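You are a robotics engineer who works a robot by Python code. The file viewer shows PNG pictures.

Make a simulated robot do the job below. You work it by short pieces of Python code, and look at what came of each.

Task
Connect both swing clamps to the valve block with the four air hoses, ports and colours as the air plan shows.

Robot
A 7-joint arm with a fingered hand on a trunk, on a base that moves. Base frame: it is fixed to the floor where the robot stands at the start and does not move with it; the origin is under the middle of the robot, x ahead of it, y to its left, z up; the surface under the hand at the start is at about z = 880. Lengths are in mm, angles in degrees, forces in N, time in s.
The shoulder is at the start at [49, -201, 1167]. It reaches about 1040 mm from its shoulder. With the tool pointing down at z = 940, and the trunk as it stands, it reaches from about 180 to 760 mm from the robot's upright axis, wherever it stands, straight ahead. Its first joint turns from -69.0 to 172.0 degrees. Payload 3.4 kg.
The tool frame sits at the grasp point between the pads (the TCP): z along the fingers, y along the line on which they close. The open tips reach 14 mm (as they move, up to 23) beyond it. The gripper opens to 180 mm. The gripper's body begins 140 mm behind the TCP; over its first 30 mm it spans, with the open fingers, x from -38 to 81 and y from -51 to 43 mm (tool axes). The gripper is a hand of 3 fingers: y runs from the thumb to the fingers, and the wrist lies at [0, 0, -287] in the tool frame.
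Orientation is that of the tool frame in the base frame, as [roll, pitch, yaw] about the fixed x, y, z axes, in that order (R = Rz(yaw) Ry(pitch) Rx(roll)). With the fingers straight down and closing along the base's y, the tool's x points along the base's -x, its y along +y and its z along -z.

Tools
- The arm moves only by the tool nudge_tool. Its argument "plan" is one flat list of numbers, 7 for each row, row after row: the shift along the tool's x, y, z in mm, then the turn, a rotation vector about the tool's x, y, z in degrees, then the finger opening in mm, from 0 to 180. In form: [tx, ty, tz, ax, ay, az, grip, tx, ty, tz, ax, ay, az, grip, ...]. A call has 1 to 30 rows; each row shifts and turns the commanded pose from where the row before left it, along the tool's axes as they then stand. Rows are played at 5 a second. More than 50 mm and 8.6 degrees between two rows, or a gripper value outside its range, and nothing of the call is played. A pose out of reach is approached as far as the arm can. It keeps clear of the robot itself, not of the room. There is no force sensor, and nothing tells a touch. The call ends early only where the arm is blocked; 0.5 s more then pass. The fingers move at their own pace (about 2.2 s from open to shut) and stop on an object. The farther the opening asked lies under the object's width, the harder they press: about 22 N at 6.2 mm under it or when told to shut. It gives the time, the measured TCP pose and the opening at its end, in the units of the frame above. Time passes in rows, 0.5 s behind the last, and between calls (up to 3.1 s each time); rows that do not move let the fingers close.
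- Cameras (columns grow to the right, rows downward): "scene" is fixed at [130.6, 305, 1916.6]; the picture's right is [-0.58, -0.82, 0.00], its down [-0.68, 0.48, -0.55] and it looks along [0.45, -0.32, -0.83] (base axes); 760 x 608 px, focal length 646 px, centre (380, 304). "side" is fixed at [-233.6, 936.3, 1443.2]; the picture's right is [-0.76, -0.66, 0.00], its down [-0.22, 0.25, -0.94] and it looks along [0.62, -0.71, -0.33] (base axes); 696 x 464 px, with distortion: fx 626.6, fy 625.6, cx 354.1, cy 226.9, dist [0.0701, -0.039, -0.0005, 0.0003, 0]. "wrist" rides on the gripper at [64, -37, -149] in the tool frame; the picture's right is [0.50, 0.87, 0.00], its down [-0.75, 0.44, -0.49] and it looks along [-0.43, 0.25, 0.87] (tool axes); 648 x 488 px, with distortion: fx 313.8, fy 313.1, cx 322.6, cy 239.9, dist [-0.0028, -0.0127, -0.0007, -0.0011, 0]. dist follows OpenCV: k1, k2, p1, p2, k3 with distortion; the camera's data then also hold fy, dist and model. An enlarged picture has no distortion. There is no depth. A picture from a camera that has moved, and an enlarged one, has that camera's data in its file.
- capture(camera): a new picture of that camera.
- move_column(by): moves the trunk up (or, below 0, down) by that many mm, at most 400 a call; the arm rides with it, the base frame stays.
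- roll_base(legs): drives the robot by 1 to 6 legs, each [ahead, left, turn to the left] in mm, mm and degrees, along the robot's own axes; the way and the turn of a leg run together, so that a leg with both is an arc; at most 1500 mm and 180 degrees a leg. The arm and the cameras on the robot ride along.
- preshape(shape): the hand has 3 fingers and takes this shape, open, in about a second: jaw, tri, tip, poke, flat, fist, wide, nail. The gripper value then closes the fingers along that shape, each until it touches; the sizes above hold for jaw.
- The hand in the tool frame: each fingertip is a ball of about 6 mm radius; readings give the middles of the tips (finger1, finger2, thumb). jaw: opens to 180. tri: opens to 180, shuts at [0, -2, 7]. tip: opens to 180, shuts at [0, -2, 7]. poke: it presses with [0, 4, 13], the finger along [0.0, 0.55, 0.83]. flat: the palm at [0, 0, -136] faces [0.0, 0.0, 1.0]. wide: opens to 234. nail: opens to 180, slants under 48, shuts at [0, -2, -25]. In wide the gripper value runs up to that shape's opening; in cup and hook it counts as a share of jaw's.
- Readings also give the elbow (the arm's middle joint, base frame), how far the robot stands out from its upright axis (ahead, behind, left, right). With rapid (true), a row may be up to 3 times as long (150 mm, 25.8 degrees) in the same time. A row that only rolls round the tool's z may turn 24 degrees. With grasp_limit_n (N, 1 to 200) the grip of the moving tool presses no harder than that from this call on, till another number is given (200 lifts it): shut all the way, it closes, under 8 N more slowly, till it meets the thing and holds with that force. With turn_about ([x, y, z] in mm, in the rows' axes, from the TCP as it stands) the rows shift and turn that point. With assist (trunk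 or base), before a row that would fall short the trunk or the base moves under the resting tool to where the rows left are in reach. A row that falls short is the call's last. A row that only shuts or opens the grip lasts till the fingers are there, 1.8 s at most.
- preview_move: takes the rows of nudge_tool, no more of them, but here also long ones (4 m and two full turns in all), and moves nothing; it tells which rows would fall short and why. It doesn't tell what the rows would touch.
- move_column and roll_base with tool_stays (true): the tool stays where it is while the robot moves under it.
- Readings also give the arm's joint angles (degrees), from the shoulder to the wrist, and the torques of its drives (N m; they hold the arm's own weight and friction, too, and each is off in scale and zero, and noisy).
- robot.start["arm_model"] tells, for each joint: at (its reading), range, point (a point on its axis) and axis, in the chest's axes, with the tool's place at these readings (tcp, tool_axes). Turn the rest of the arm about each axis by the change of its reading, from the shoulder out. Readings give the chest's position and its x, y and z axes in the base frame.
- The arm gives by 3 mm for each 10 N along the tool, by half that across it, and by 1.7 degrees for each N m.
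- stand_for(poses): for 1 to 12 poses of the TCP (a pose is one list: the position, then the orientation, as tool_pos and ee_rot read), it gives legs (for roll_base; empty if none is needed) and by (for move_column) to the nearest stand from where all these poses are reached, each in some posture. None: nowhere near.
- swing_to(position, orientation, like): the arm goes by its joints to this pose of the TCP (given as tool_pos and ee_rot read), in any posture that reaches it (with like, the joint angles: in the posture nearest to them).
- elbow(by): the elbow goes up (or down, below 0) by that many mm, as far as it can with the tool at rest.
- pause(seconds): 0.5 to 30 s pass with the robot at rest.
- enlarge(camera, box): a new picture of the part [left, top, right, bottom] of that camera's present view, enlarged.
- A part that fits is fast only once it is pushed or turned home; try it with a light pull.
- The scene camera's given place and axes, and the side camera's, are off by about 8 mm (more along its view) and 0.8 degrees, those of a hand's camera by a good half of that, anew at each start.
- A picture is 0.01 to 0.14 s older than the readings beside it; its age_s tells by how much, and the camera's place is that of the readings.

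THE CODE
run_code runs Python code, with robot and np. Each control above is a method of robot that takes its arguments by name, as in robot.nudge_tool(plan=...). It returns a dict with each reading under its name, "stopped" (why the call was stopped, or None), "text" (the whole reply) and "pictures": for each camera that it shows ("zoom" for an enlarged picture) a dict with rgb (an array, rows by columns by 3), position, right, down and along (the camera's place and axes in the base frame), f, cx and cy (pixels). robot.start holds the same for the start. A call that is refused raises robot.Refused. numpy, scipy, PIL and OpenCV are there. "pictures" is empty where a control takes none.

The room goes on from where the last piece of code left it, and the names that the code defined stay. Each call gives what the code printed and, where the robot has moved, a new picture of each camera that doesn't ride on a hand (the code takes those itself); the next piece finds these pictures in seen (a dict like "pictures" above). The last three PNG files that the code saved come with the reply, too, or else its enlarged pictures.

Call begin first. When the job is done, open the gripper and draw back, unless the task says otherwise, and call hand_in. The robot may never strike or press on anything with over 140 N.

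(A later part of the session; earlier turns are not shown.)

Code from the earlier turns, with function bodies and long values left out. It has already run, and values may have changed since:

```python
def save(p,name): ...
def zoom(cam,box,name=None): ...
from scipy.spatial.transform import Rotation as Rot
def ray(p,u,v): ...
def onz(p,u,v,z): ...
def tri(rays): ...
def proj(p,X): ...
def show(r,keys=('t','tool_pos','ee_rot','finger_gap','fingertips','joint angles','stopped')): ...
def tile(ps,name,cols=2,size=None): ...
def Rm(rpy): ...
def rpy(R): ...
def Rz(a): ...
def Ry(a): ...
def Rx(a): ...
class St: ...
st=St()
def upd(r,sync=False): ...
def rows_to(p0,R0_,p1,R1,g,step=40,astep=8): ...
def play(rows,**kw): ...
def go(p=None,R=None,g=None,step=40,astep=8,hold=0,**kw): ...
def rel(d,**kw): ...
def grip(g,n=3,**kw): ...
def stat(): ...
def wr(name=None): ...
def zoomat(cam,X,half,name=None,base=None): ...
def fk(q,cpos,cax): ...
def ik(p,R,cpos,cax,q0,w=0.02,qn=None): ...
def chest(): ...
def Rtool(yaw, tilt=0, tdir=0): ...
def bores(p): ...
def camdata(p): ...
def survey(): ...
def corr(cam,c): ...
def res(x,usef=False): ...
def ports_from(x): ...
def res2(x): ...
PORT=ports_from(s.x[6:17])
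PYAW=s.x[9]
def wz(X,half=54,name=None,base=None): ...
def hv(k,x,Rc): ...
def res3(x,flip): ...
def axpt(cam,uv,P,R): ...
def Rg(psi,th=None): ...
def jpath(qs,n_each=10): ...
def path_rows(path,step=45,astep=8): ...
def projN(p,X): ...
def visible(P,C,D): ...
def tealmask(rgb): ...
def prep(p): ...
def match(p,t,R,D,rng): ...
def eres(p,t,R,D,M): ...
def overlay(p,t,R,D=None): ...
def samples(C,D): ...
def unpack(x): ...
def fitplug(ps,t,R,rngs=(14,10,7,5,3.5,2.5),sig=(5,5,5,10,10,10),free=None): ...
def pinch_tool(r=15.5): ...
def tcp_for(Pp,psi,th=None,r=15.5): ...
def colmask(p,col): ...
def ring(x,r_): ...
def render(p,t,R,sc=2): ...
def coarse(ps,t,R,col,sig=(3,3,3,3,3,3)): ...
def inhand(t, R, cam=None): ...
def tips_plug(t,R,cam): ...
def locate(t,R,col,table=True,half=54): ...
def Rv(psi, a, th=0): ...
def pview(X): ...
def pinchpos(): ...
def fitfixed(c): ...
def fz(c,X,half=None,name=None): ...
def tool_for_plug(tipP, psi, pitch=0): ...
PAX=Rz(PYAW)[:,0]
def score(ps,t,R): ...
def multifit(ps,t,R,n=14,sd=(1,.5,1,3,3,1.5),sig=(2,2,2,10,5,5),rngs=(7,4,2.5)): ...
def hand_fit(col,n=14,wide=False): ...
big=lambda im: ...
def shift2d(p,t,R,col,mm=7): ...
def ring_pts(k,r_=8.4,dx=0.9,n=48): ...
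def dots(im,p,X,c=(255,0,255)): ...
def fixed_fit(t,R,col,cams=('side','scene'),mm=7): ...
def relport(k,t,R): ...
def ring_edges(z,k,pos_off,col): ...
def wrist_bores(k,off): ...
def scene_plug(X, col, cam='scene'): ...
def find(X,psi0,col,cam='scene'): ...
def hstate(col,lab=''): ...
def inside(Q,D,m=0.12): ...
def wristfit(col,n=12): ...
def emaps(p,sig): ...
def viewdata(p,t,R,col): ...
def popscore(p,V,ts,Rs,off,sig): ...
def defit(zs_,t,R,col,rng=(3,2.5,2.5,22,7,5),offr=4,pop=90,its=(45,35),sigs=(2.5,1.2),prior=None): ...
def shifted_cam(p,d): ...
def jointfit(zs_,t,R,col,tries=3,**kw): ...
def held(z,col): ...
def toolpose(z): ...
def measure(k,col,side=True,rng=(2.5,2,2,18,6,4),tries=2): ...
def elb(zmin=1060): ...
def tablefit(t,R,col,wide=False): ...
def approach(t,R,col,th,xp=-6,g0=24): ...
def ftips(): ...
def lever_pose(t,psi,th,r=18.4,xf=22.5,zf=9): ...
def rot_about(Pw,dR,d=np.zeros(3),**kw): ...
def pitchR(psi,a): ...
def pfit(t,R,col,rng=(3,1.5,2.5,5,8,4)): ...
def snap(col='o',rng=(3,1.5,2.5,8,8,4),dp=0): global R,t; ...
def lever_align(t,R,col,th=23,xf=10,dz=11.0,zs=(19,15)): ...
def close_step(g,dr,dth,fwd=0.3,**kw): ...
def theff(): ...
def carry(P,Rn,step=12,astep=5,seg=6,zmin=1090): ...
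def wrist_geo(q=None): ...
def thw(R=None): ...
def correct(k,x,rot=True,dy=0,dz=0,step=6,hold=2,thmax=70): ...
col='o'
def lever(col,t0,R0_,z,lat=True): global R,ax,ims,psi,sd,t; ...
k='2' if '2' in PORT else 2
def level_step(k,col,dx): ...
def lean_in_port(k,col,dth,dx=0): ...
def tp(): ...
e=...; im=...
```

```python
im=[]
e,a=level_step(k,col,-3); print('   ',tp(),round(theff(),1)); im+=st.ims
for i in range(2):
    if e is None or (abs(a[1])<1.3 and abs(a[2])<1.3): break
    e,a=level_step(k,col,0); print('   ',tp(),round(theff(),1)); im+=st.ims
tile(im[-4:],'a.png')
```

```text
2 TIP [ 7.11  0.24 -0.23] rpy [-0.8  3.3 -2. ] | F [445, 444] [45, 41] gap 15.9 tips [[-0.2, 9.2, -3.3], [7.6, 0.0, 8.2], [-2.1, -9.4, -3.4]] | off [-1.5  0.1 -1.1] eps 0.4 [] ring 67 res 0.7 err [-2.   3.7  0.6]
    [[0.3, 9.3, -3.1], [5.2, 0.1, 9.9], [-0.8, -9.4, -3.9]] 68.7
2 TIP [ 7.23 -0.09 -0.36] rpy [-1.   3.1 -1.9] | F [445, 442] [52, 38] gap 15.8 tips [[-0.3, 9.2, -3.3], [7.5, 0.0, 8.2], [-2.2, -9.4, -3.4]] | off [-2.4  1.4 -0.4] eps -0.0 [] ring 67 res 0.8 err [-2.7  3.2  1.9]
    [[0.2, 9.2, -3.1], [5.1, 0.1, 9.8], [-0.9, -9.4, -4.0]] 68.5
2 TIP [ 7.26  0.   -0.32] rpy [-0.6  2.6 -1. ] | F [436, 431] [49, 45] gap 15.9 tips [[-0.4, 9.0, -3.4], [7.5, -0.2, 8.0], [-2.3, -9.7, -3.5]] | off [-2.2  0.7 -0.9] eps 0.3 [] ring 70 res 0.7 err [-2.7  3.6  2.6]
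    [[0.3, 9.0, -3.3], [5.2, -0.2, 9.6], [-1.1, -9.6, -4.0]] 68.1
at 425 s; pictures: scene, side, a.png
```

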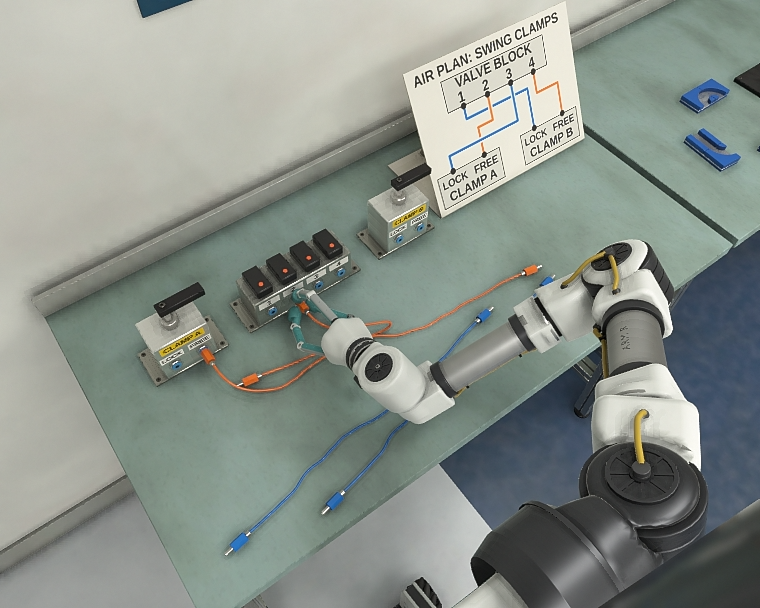

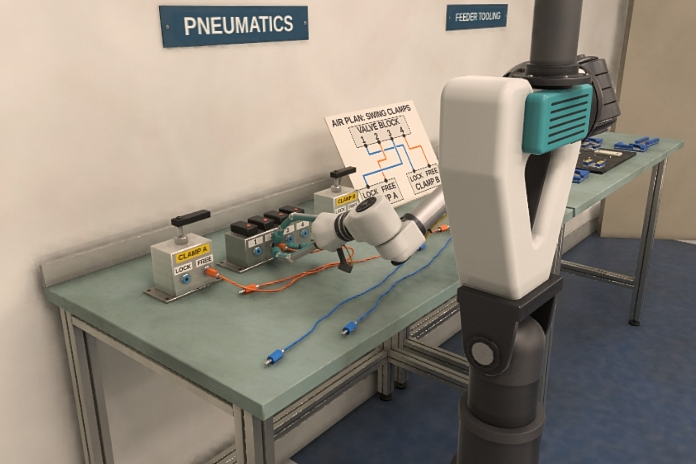

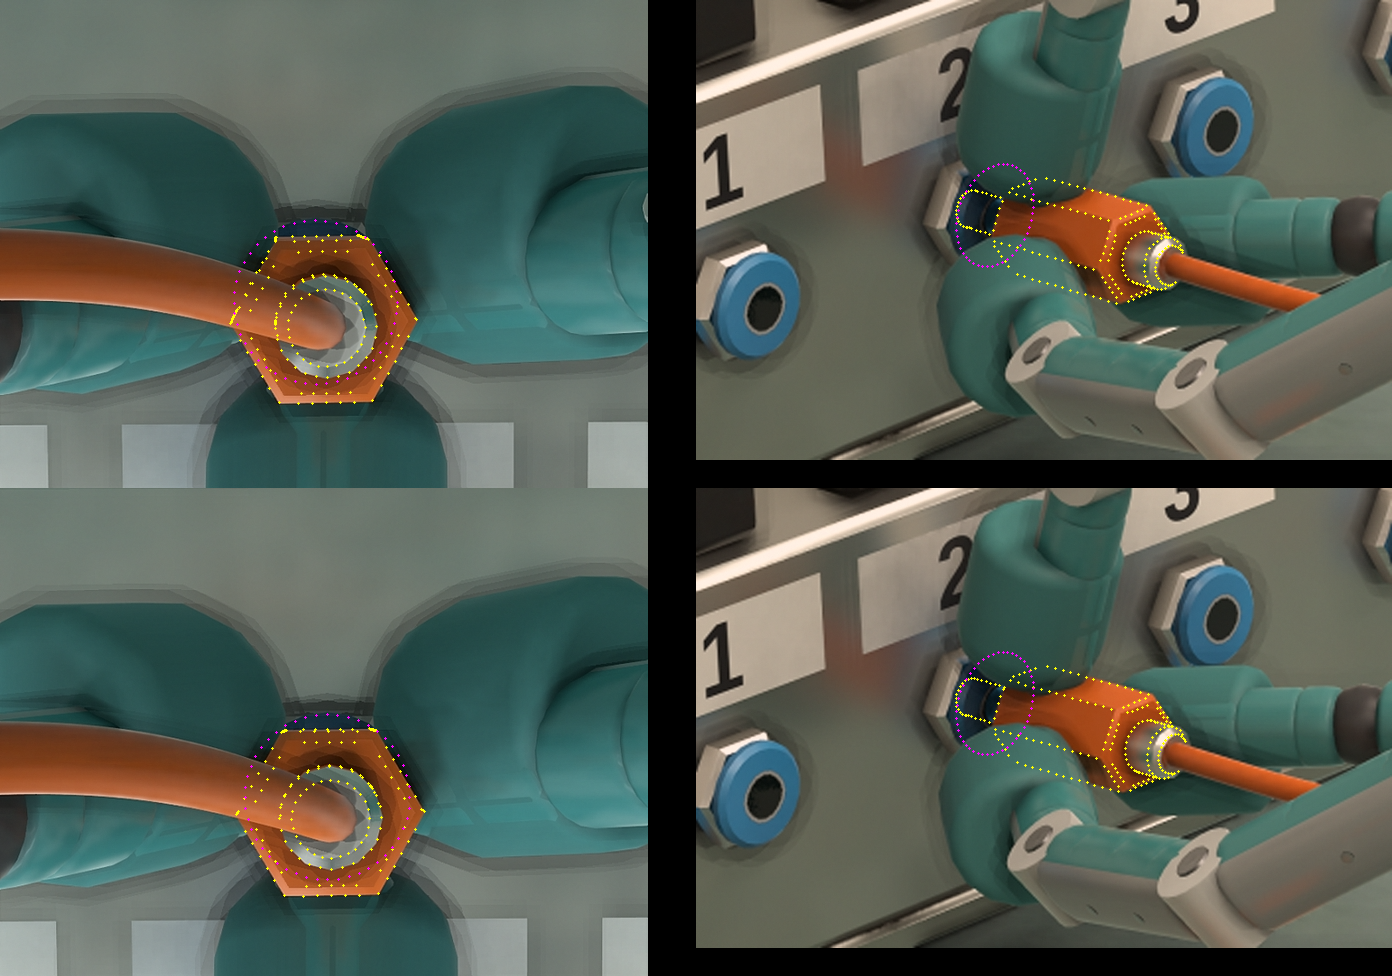

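```python
def rigid_level(k,col,d=(0,0,0),thmax=71,gain=1.0):
    t_,R_=st.m; dR=Rot.from_rotvec(gain*np.cross(R_[:,0],PAX)).as_matrix(); ex=thw(dR@st.cR)-thmax
    if ex>0: dR=pitchR(PYAW,ex)@dR
    lever=st.R@(st.ti+st.Ri@np.array([24,0,0]))
    go(st.cp+Rz(PYAW)@np.array(d,float)-(dR@lever-lever),dR@st.cR,step=2,astep=1.5,hold=1)
    o=measure(k,col); print('   ',tp(),'theff',round(theff(),1),'lean',round(thw(st.R),1),'tq',st.r.get('torques',None)); return o
print(list(st.r.keys()))
im=[]
e,a=rigid_level(k,col,(0.5,2,3)); im+=st.ims
e,a=rigid_level(k,col,(3,0,0)); im+=st.ims
tile(im[-4:],'a.png')
```

```text
['stopped', 'text', 't', 'tool_pos', 'ee_rot', 'finger_gap', 'shape', 'fingertips', 'joint angles', 'joint torques', 'elbow', "joints allow a turn about the tool's z of", 'trunk travel left (down, up)', 'robot x, y, heading', 'stands out', 'chest position', 'chest axes', 'pictures']
2 TIP [ 7.44  0.02 -0.28] rpy [-1.1  1.7 -0.8] | F [452, 451] [48, 40] gap 15.9 tips [[-0.3, 9.0, -3.4], [7.5, -0.1, 8.1], [-2.2, -9.6, -3.4]] | off [-2.7 -0.6 -1.2] eps 0.1 [] ring 60 res 0.8 err [-2.8  1.2 -0.2]
    [[0.3, 9.1, -3.2], [5.0, -0.1, 9.8], [-0.8, -9.5, -4.0]] theff 69.5 lean 68.0 tq None
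2 TIP [ 8.63 -0.26 -0.34] rpy [-0.6  0.  -0.9] | F [451, 449] [44, 42] gap 16.0 tips [[-0.5, 9.2, -3.3], [6.9, 0.4, 9.2], [-2.4, -9.4, -3.4]] | off [-1.7 -0.  -1. ] eps 0.6 [] ring 51 res 0.6 err [-5.1  1.9  0.2]
    [[-0.0, 9.3, -3.3], [4.1, 0.6, 10.7], [-0.9, -9.4, -4.0]] theff 69.3 lean 69.4 tq None
at 427 s; pictures: scene, side, a.png
```

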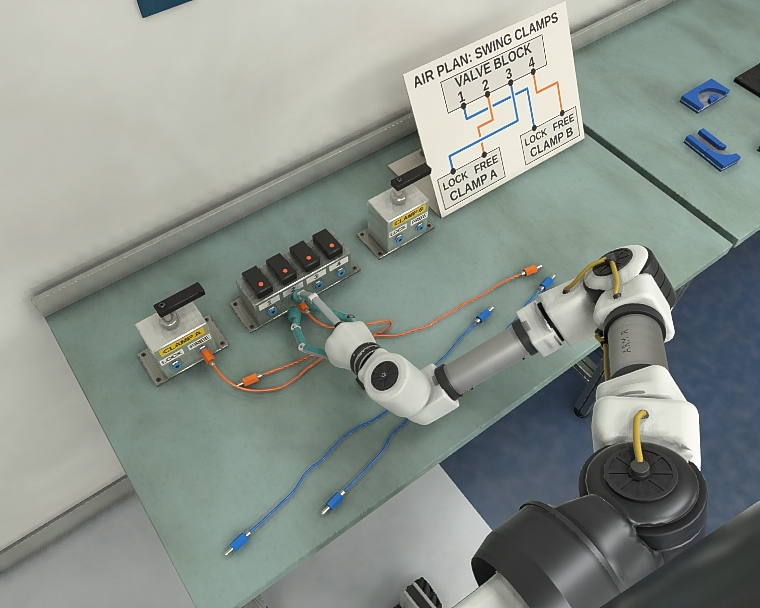

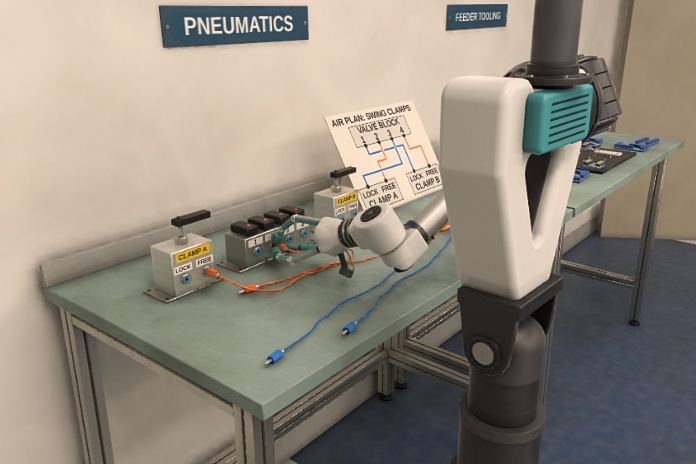

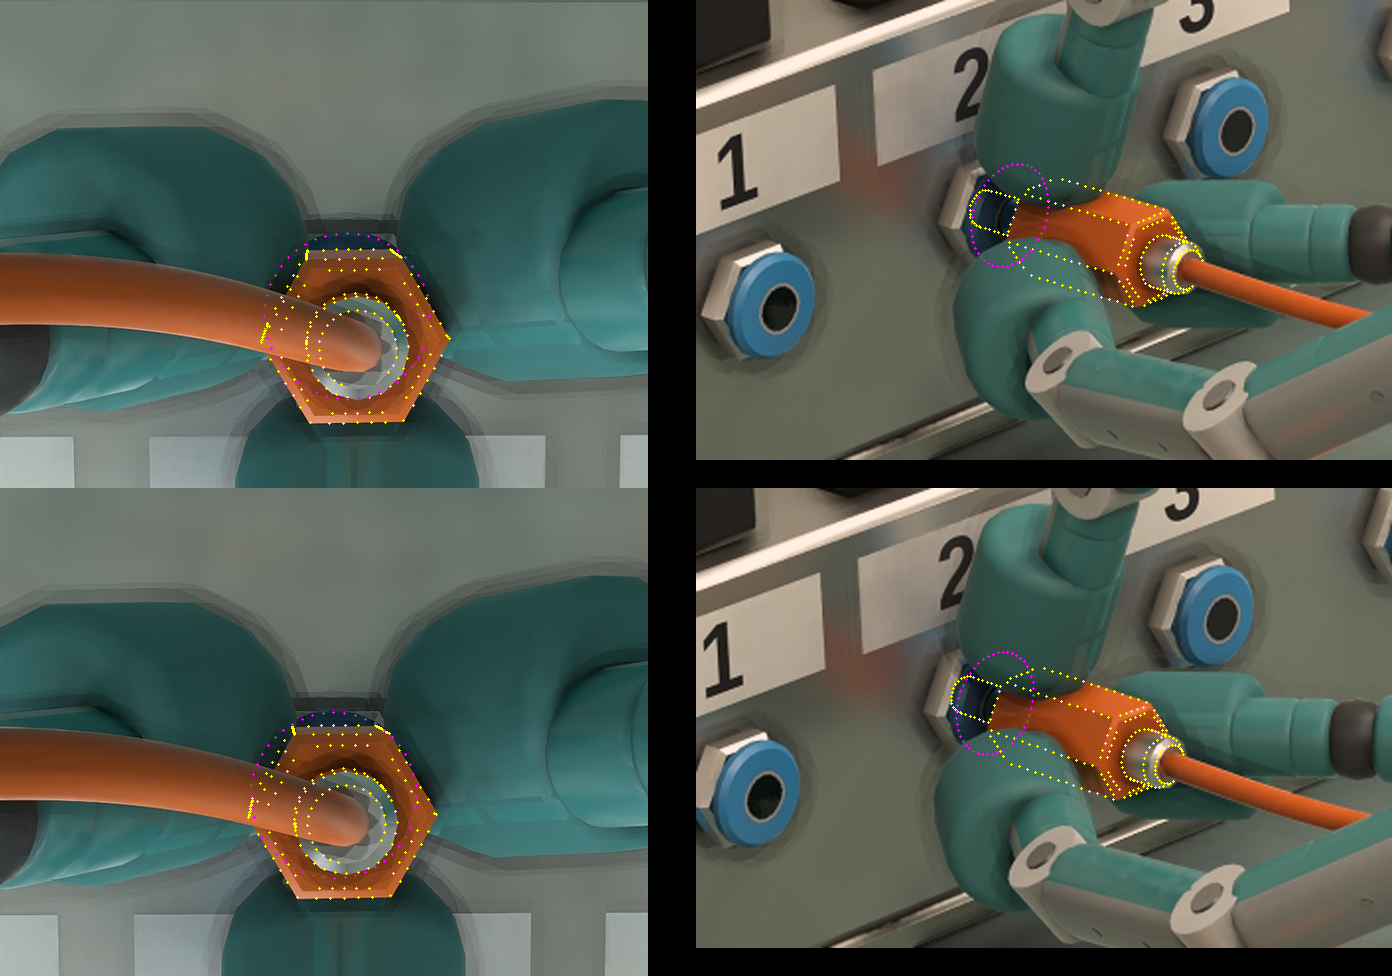

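```python
X=PORT[k]+[0,0,15]
tile([fz('scene',X,22),fz('side',X,30)],'a.png'); print(st.r['fingertips'],st.r['joint torques'])
```

```text
[[8.7, 6.8, 6.8], [-8.2, 6.4, 5.3], [0.4, -9.9, 5.3]] [12.4, 5.69, 8.25, 0.8, 0.54, 0.0, 0.13]
at 427 s; pictures: a.png
```

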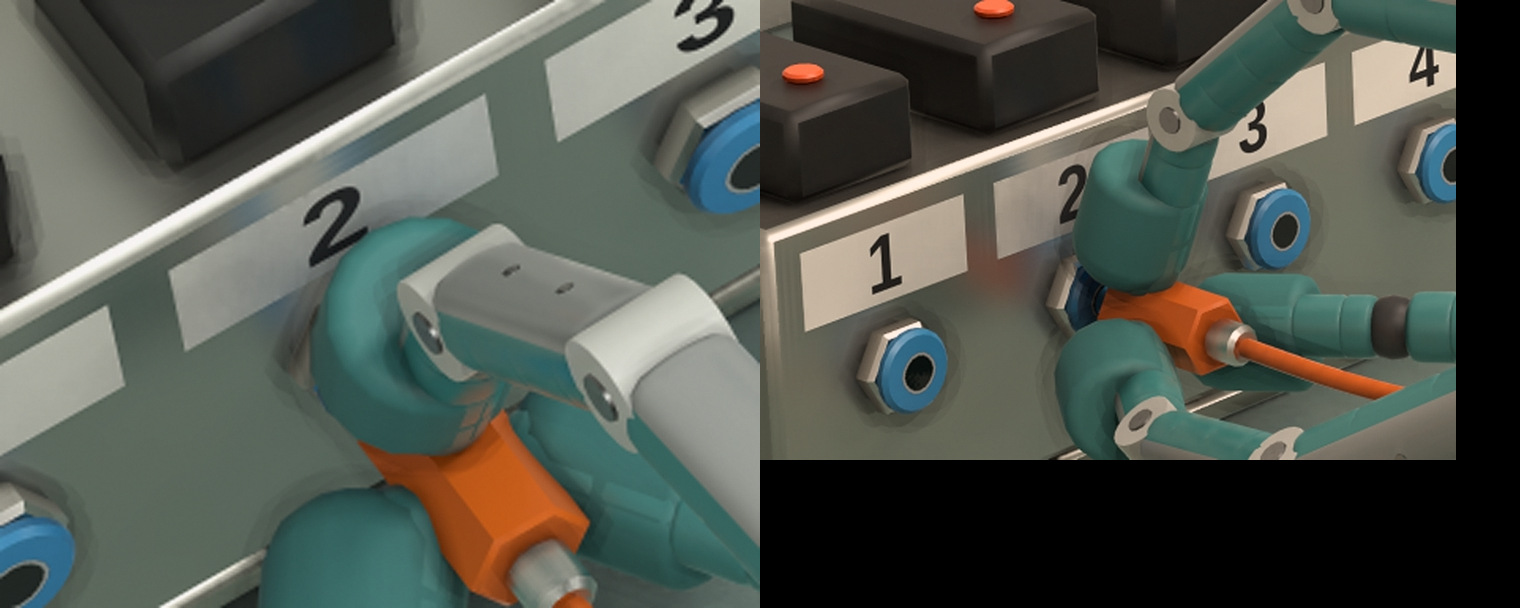

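```python
im=[]
for i in range(2):
    e,a=rigid_level(k,col,(2.5,0,0),gain=.6); im+=st.ims
    if e is None or e[0]>13.3: break
tile(im[-4:],'a.png')
```

```text
2 TIP [ 9.35 -0.08 -0.32] rpy [-0.9  0.1 -0.2] | F [449, 447] [46, 40] gap 16.0 tips [[-0.2, 9.2, -3.4], [7.1, 0.4, 9.1], [-2.1, -9.5, -3.4]] | off [-2.  -0.3 -1.6] eps 0.1 [] ring 56 res 0.6 err [-6.4  2.1  1.3]
    [[0.3, 9.2, -3.2], [4.3, 0.4, 10.8], [-0.7, -9.4, -4.0]] theff 69.6 lean 69.6 tq None
2 TIP [ 9.91 -0.07 -0.26] rpy [-1.1 -0.1  0.2] | F [453, 451] [43, 39] gap 15.9 tips [[-0.2, 9.1, -3.4], [7.1, 0.3, 9.2], [-2.1, -9.5, -3.4]] | off [-2.1  0.1 -1.5] eps 0.2 [] ring 54 res 0.6 err [-8.2  1.5 -0.9]
    [[0.4, 9.2, -3.1], [4.3, 0.3, 10.8], [-0.7, -9.5, -4.0]] theff 69.6 lean 69.8 tq None
at 428 s; pictures: scene, side, a.png
```

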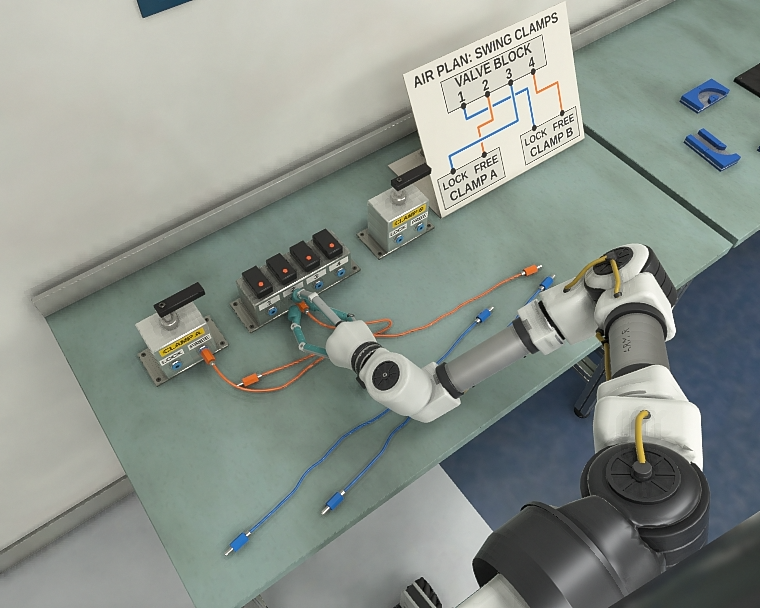

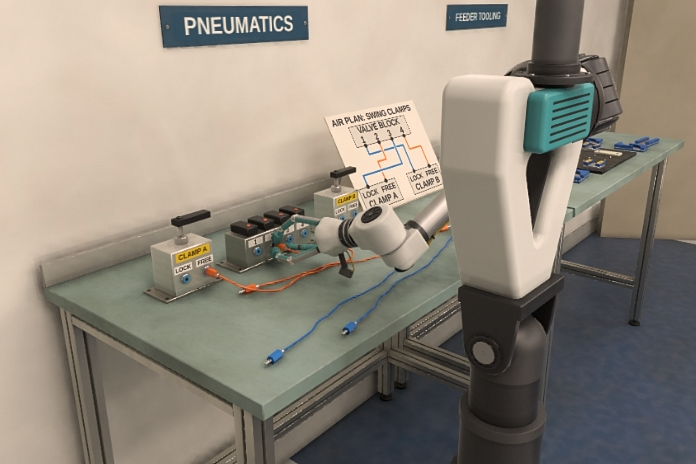

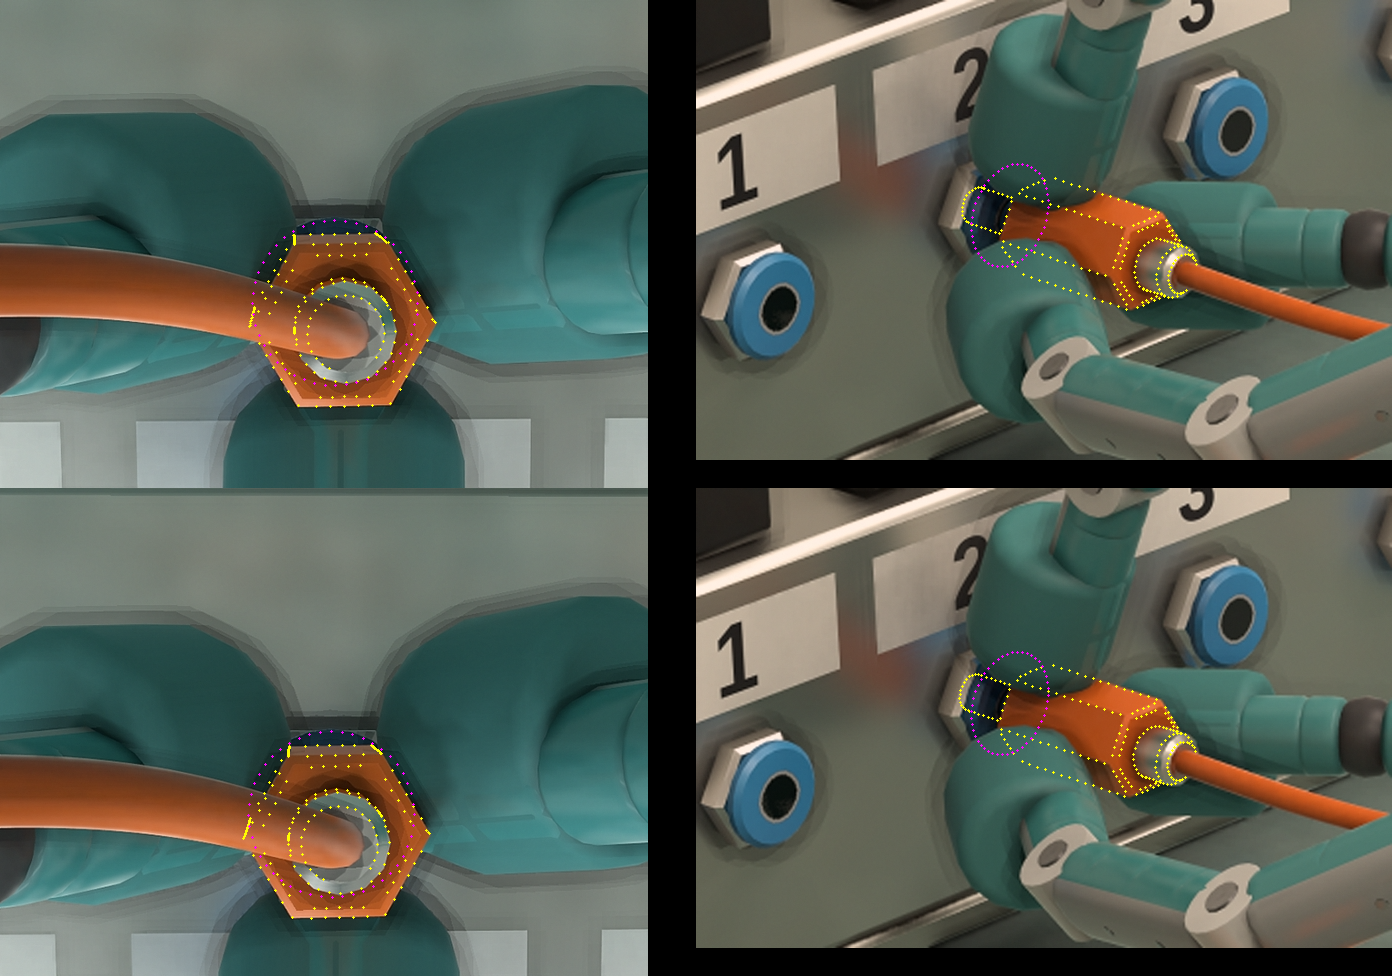

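```python
im=[]
for i in range(2):
    e,a=rigid_level(k,col,(2.0,0,0),gain=.5); im+=st.ims
    if e is None or e[0]>13.3: break
tile(im[-4:],'a.png')
```

```text
2 TIP [13.52 -0.03 -0.25] rpy [-0.8 -0.2 -0.1] | F [456, 456] [44, 43] gap 15.9 tips [[0.1, 9.1, -3.5], [7.4, 0.3, 9.0], [-1.8, -9.5, -3.6]] | off [-2.   0.7 -1.5] eps 0.2 [] ring 47 res 0.4 err [-5.7  2.7 -0.6]
    [[0.6, 9.2, -3.2], [4.6, 0.3, 10.7], [-0.4, -9.5, -4.1]] theff 69.5 lean 69.8 tq None
at 429 s; pictures: scene, side, a.png
```

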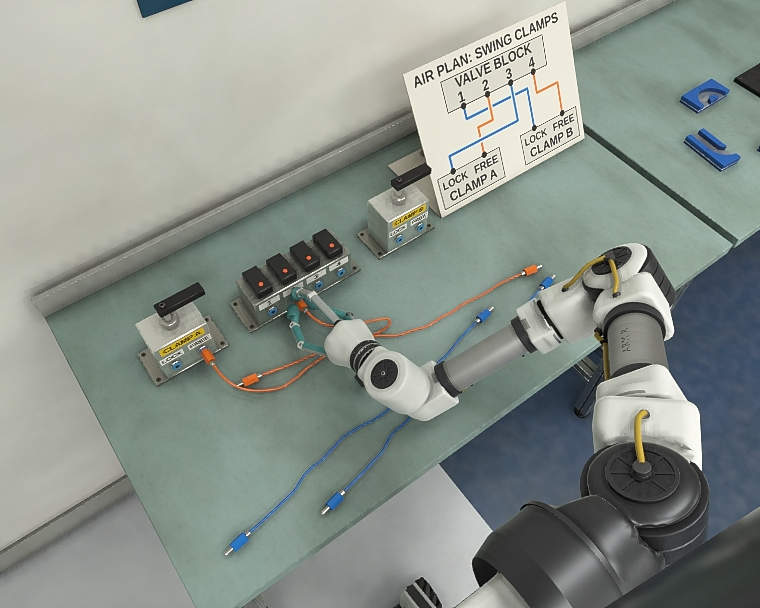

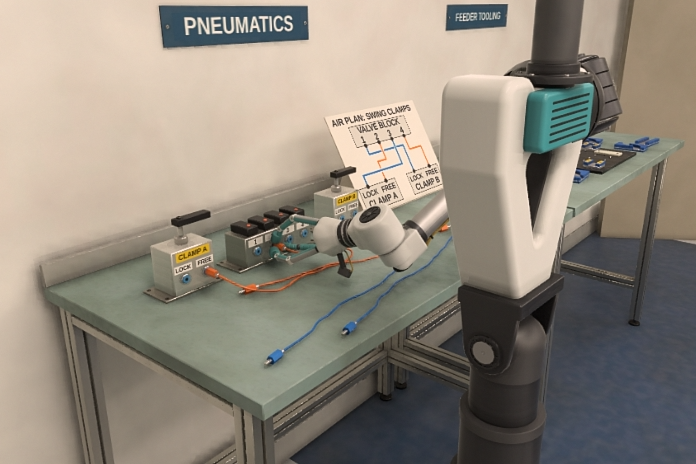

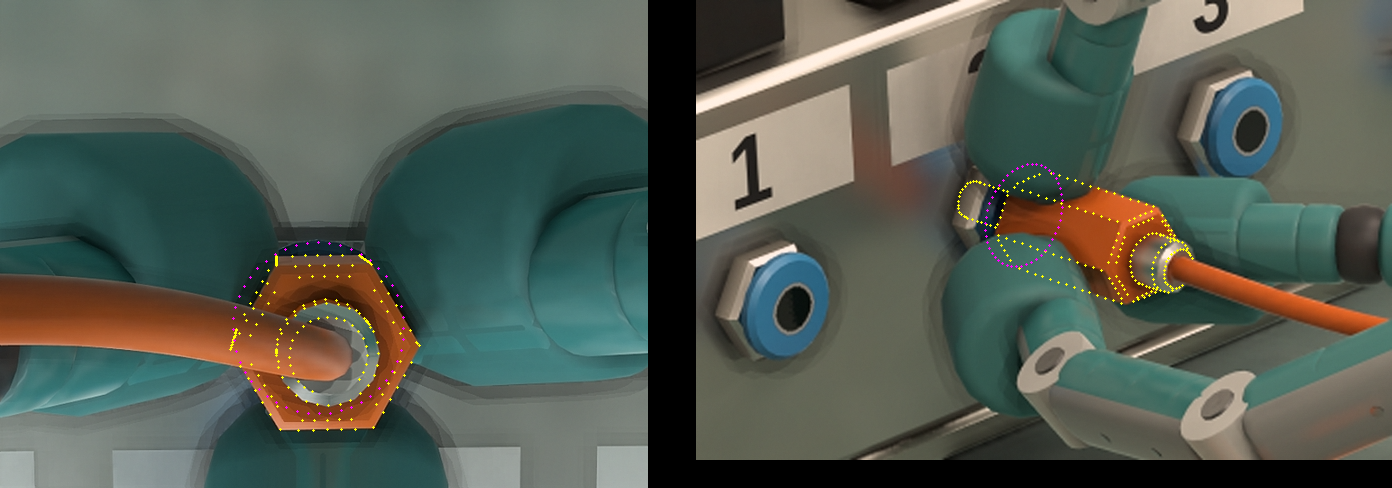

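```python
im=[]
rel(2.5*PAX,step=2,hold=1); e,a=measure(k,col); im+=st.ims
rel(-12*PAX,step=3,hold=1); e,a=measure(k,col); im+=st.ims; print(tp())
tile(im[-4:],'a.png')
```

```text
2 TIP [14.18 -0.19 -0.31] rpy [-0.9  0.2 -0.1] | F [461, 452] [50, 45] gap 15.8 tips [[-0.6, 9.1, -3.6], [7.7, 0.4, 9.0], [-1.6, -9.4, -3.6]] | off [-1.6  0.7 -1.5] eps 0.4 [] ring 45 res 0.8 err [-7.9  2.7 -0.5]
2 TIP [14.03 -0.08 -0.31] rpy [-0.5  0.1 -0.1] | F [446, 445] [45, 32] gap 15.7 tips [[-1.8, 8.6, -2.7], [6.4, -0.5, 8.1], [-2.5, -9.6, -3.5]] | off [-2.2 -0.7 -0.5] eps -0.1 [] ring 45 res 0.5 err [3.6 2.7 0.7]
[[-1.3, 8.6, -3.0], [3.9, -0.4, 9.6], [-1.0, -9.6, -4.1]]
at 431 s; pictures: scene, side, a.png
```

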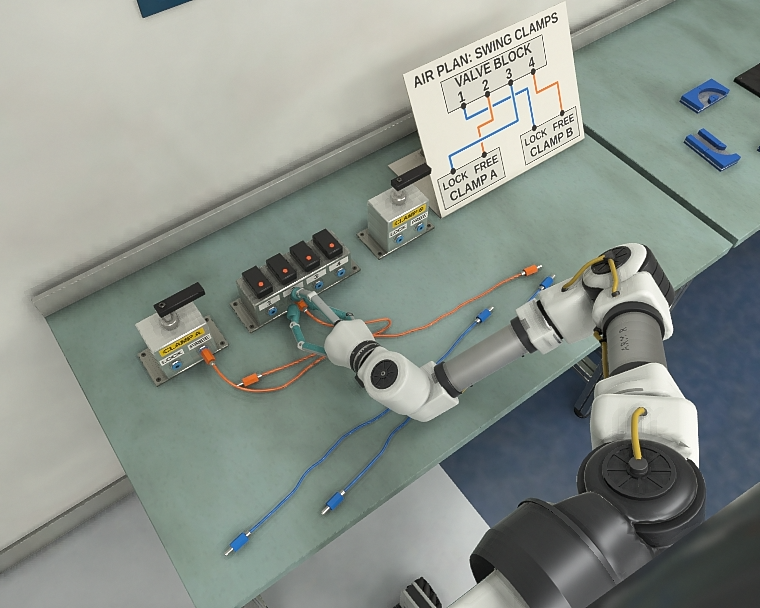

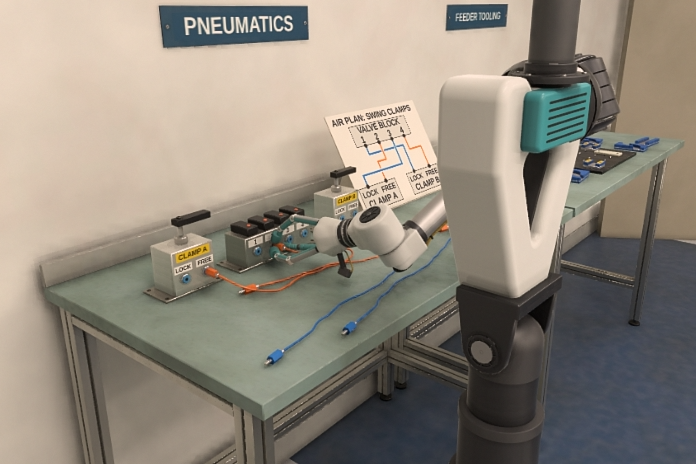

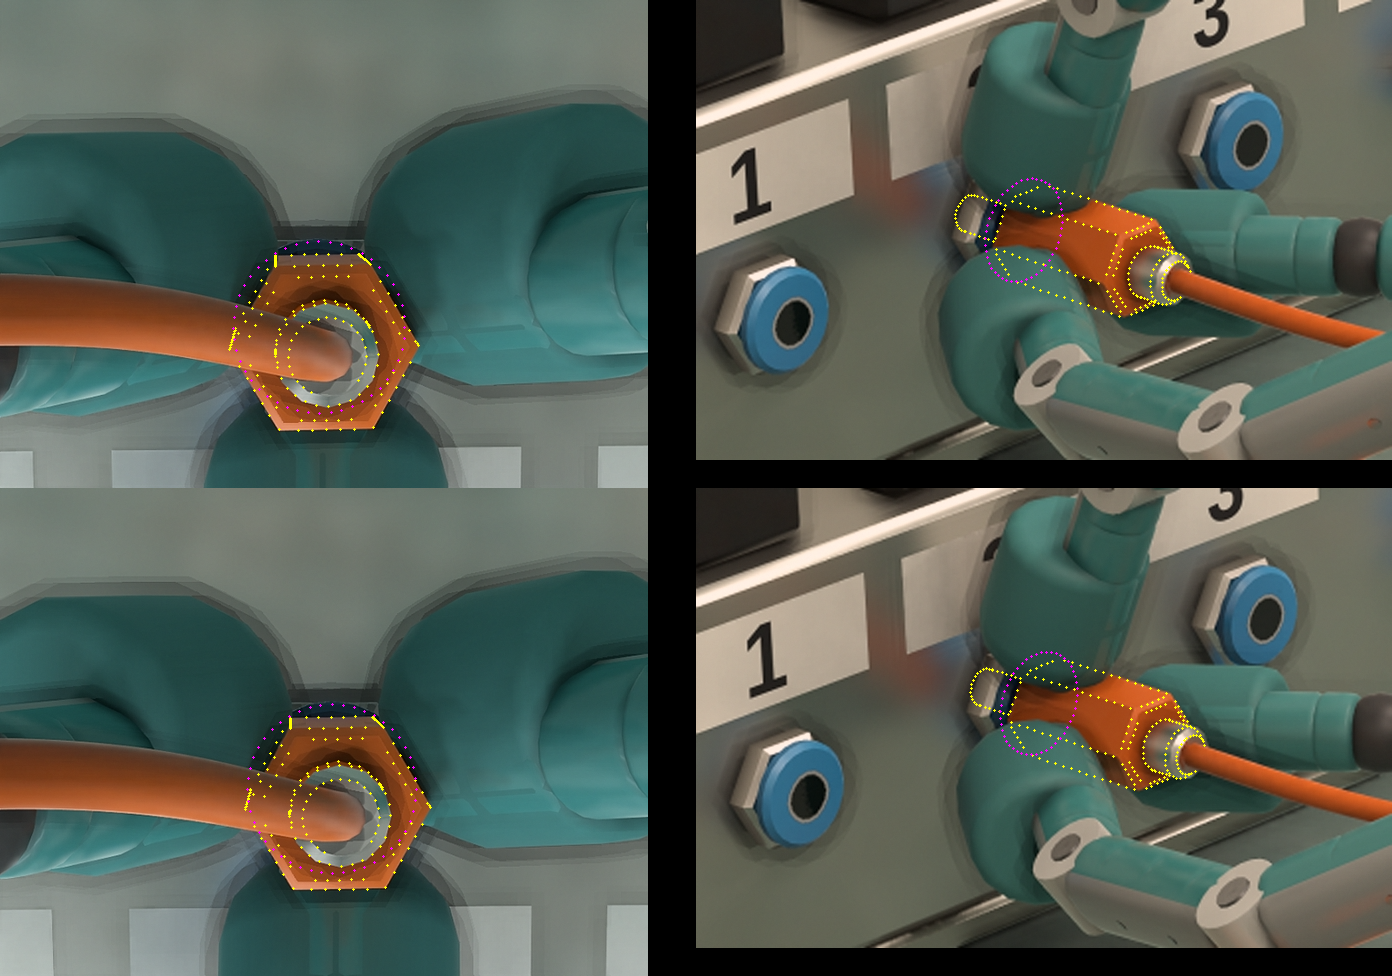

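```python
def release():
    rel(2*PAX,step=3); grip(34,3); rel(-25*PAX+[0,0,4],step=8); rel(-25*PAX+[0,0,60],step=15,hold=1); st.cp=st.p.copy(); st.cR=st.R.copy(); elb()
release(); stat()
w=wr(); zs=fz('side',PORT[k],40)
go(np.array([660,-150,1060.]),Rg(-30,25),step=25,astep=6,hold=1); stat(); print(st.r['elbow'])
a_=robot.capture(camera='scene')['pictures']['scene']
tile([w,zs,fz('scene',np.array([660,100,890.]),150),wr()],'a.png')
```

```text
t 435.8 p [715.5  41.1 984.6] rpy [126.9  54.3 125.3] err [0. 0. 0.] [0. 0. 0.] gap 35.2 tips [[19.8, 11.3, 7.4], [-20.2, 10.5, 7.0], [0.1, -24.7, 6.6]] q [67.2, 57.7, -114.5, 126.7, -25.9, -70.4, 49.9]
t 438.4 p [ 662.2 -149.2 1062. ] rpy [166.9  21.3 117.9] err [2.2 0.8 2. ] [0.14 0.1  0.39] gap 35.2 tips [[19.8, 11.3, 7.4], [-20.2, 10.5, 7.0], [0.1, -24.7, 6.6]] q [93.0, 71.7, -93.5, 132.2, 64.5, -88.8, 30.7]
[299.1, -348.7, 1305.8]
at 438 s; pictures: scene, side, a.png
```

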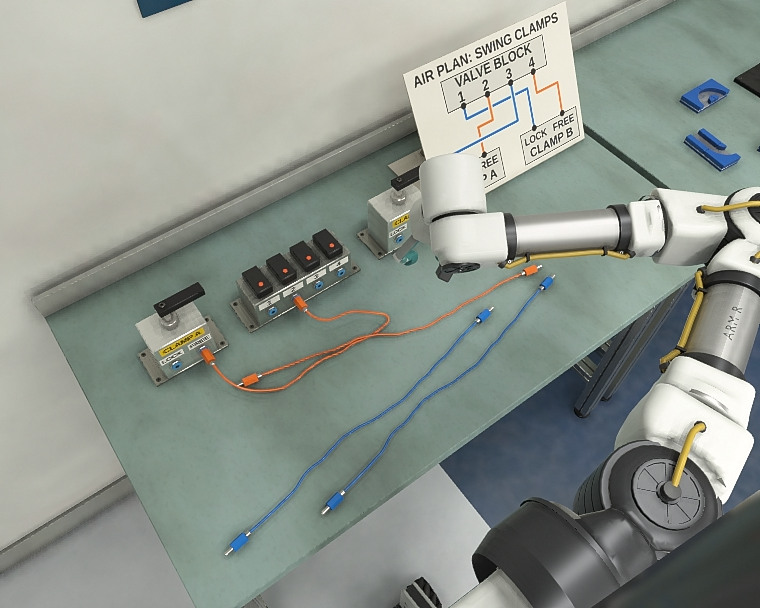

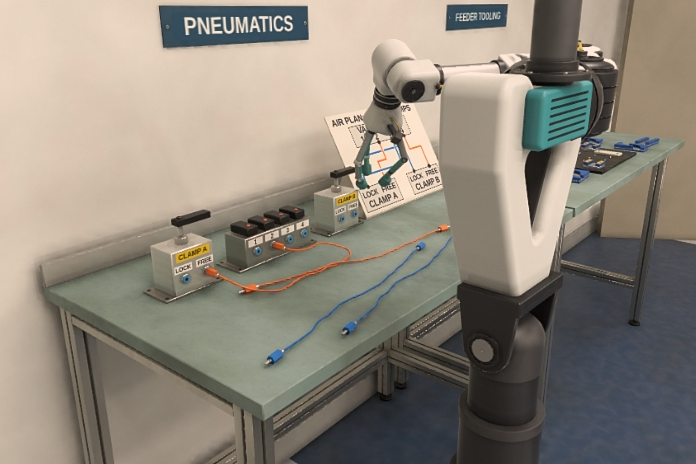

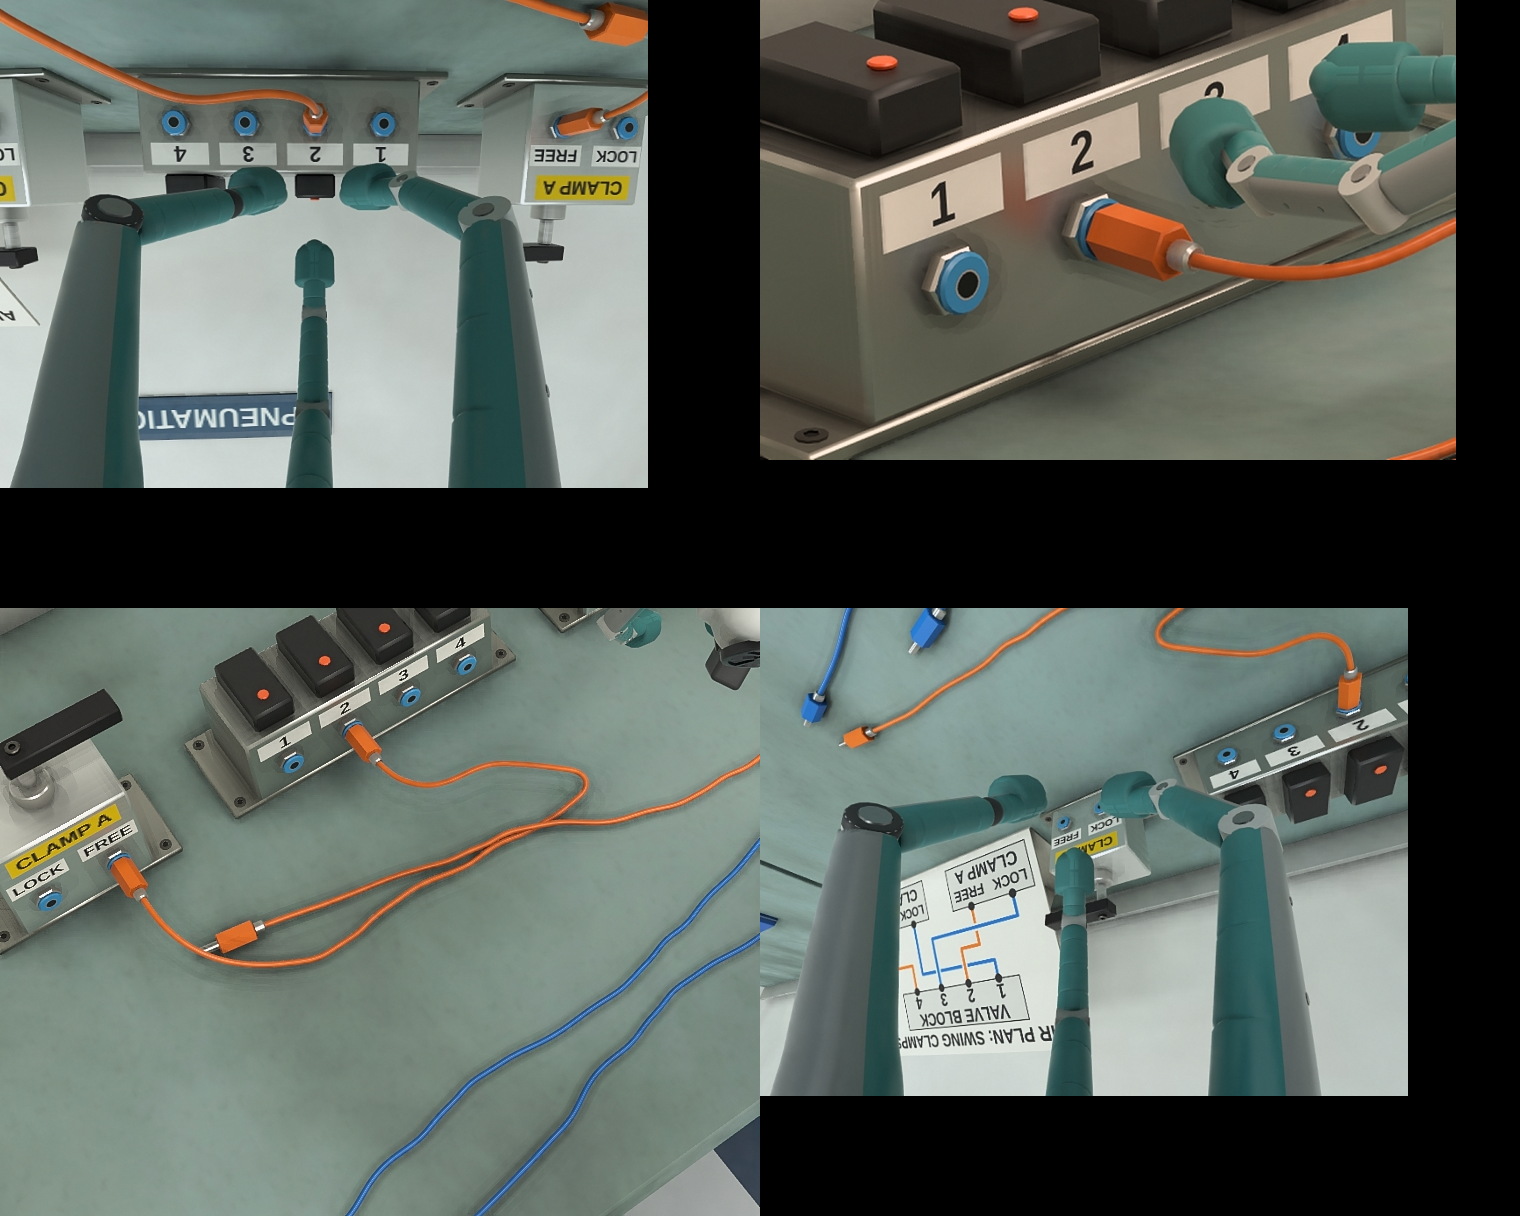

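```python
t4,R4=find([597,-380],-105,'o'); f1=st.fim
tb4,Rb4=find([555,-385],-75,'b'); f2=st.fim
tb3,Rb3=find([565,-235],-80,'b'); f3=st.fim
print(R4.T@(tb4-t4))
tile([f1,f2,f3,fz('scene',np.array([600,-330,885.]),100)],'a.png')
```

```text
found [ 606.29 -375.11  887.  ] -98.4 99
found [ 565.22 -380.95  887.  ] -77.1 103
found [ 575.44 -232.5   887.  ] -79.0 96
[ 11.75 -39.79   0.  ]
at 438 s; pictures: a.png
```

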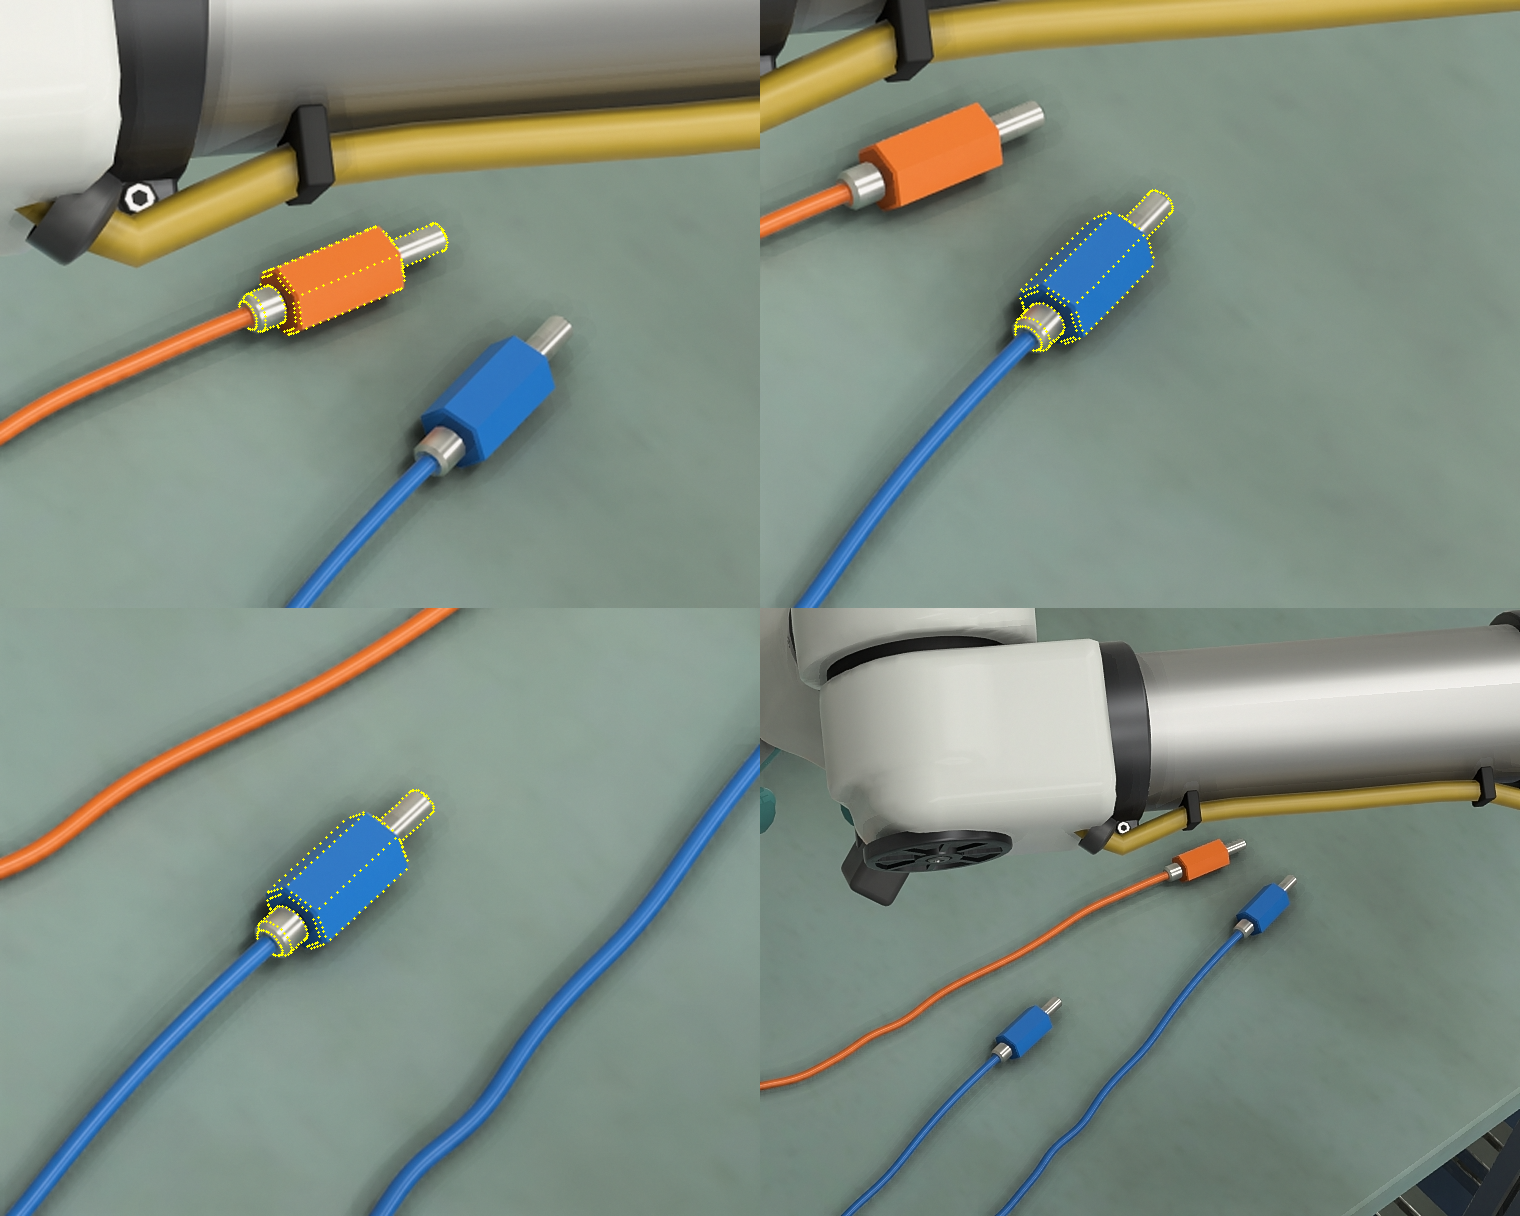

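```python
col='o'; t,R=t4,R4; psi=rpy(R)[2]
P,Rn=lever_pose(np.array([t[0],t[1],886.9]),psi,23,xf=9.5,zf=30)
rows=rows_to(st.cp,st.cR,P+[0,0,70],Rn,24,40,8)
pv=robot.preview_move(plan=[float(x) for r in rows for x in r])['text']; print(pv)
if 'every row' in pv:
    go(P+[0,0,70],Rn,g=24,hold=1); st.cp=st.p.copy(); st.cR=st.R.copy(); stat(); print(st.r['elbow'])
    t,R,z=lever_align(t,R,col,xf=9.5); stat(); print(st.r['elbow'])
    tile([overlay(z,t,R),wr(),fz('scene',t,40)],'a.png')
```

```text
every row is in reach
fingertips at the last pose, as now bent (base frame): [[631.0, -360.0, 976.0], [607.0, -388.0, 990.0], [591.0, -354.0, 976.0]]
t 441.0 p [ 609.3 -362.1  986.8] rpy [168.   20.   49.9] err [0. 0. 0.] [0. 0. 0.] gap 23.6 tips [[15.1, 9.0, 6.7], [-16.7, 9.5, 6.6], [0.3, -18.1, 7.3]] q [87.2, 75.4, -96.5, 108.1, 68.3, -96.5, 71.6]
[273.6, -358.9, 1292.1]
[ 606.31 -376.81  886.09] [  0.05   0.6  -98.5 ] [419, 419] [87]
-0.0 0.5 [ 606.14 -375.9   887.63] [  0.03   0.53 -98.45] [84] [[-15.8, 16.6, 8.5], [9.9, 1.1, 19.0], [-16.3, -14.3, 7.6]]
0.1 0 [ 606.92 -376.04  886.66] [  0.07   0.64 -98.42] [73] [[-16.0, 15.8, 4.4], [9.7, 0.2, 15.0], [-16.5, -15.1, 3.5]]
t 445.3 p [ 608.4 -365.2  899.8] rpy [168.3  19.   49.5] err [ 1.34 -2.99 -0.94] [ 0.26 -0.23 -0.18] gap 23.6 tips [[15.1, 9.0, 6.7], [-16.7, 9.5, 6.6], [0.3, -18.1, 7.3]] q [78.6, 73.5, -98.6, 104.1, 64.3, -86.4, 74.2]
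[282.5, -353.5, 1270.0]
at 445 s; pictures: scene, side, a.png
```

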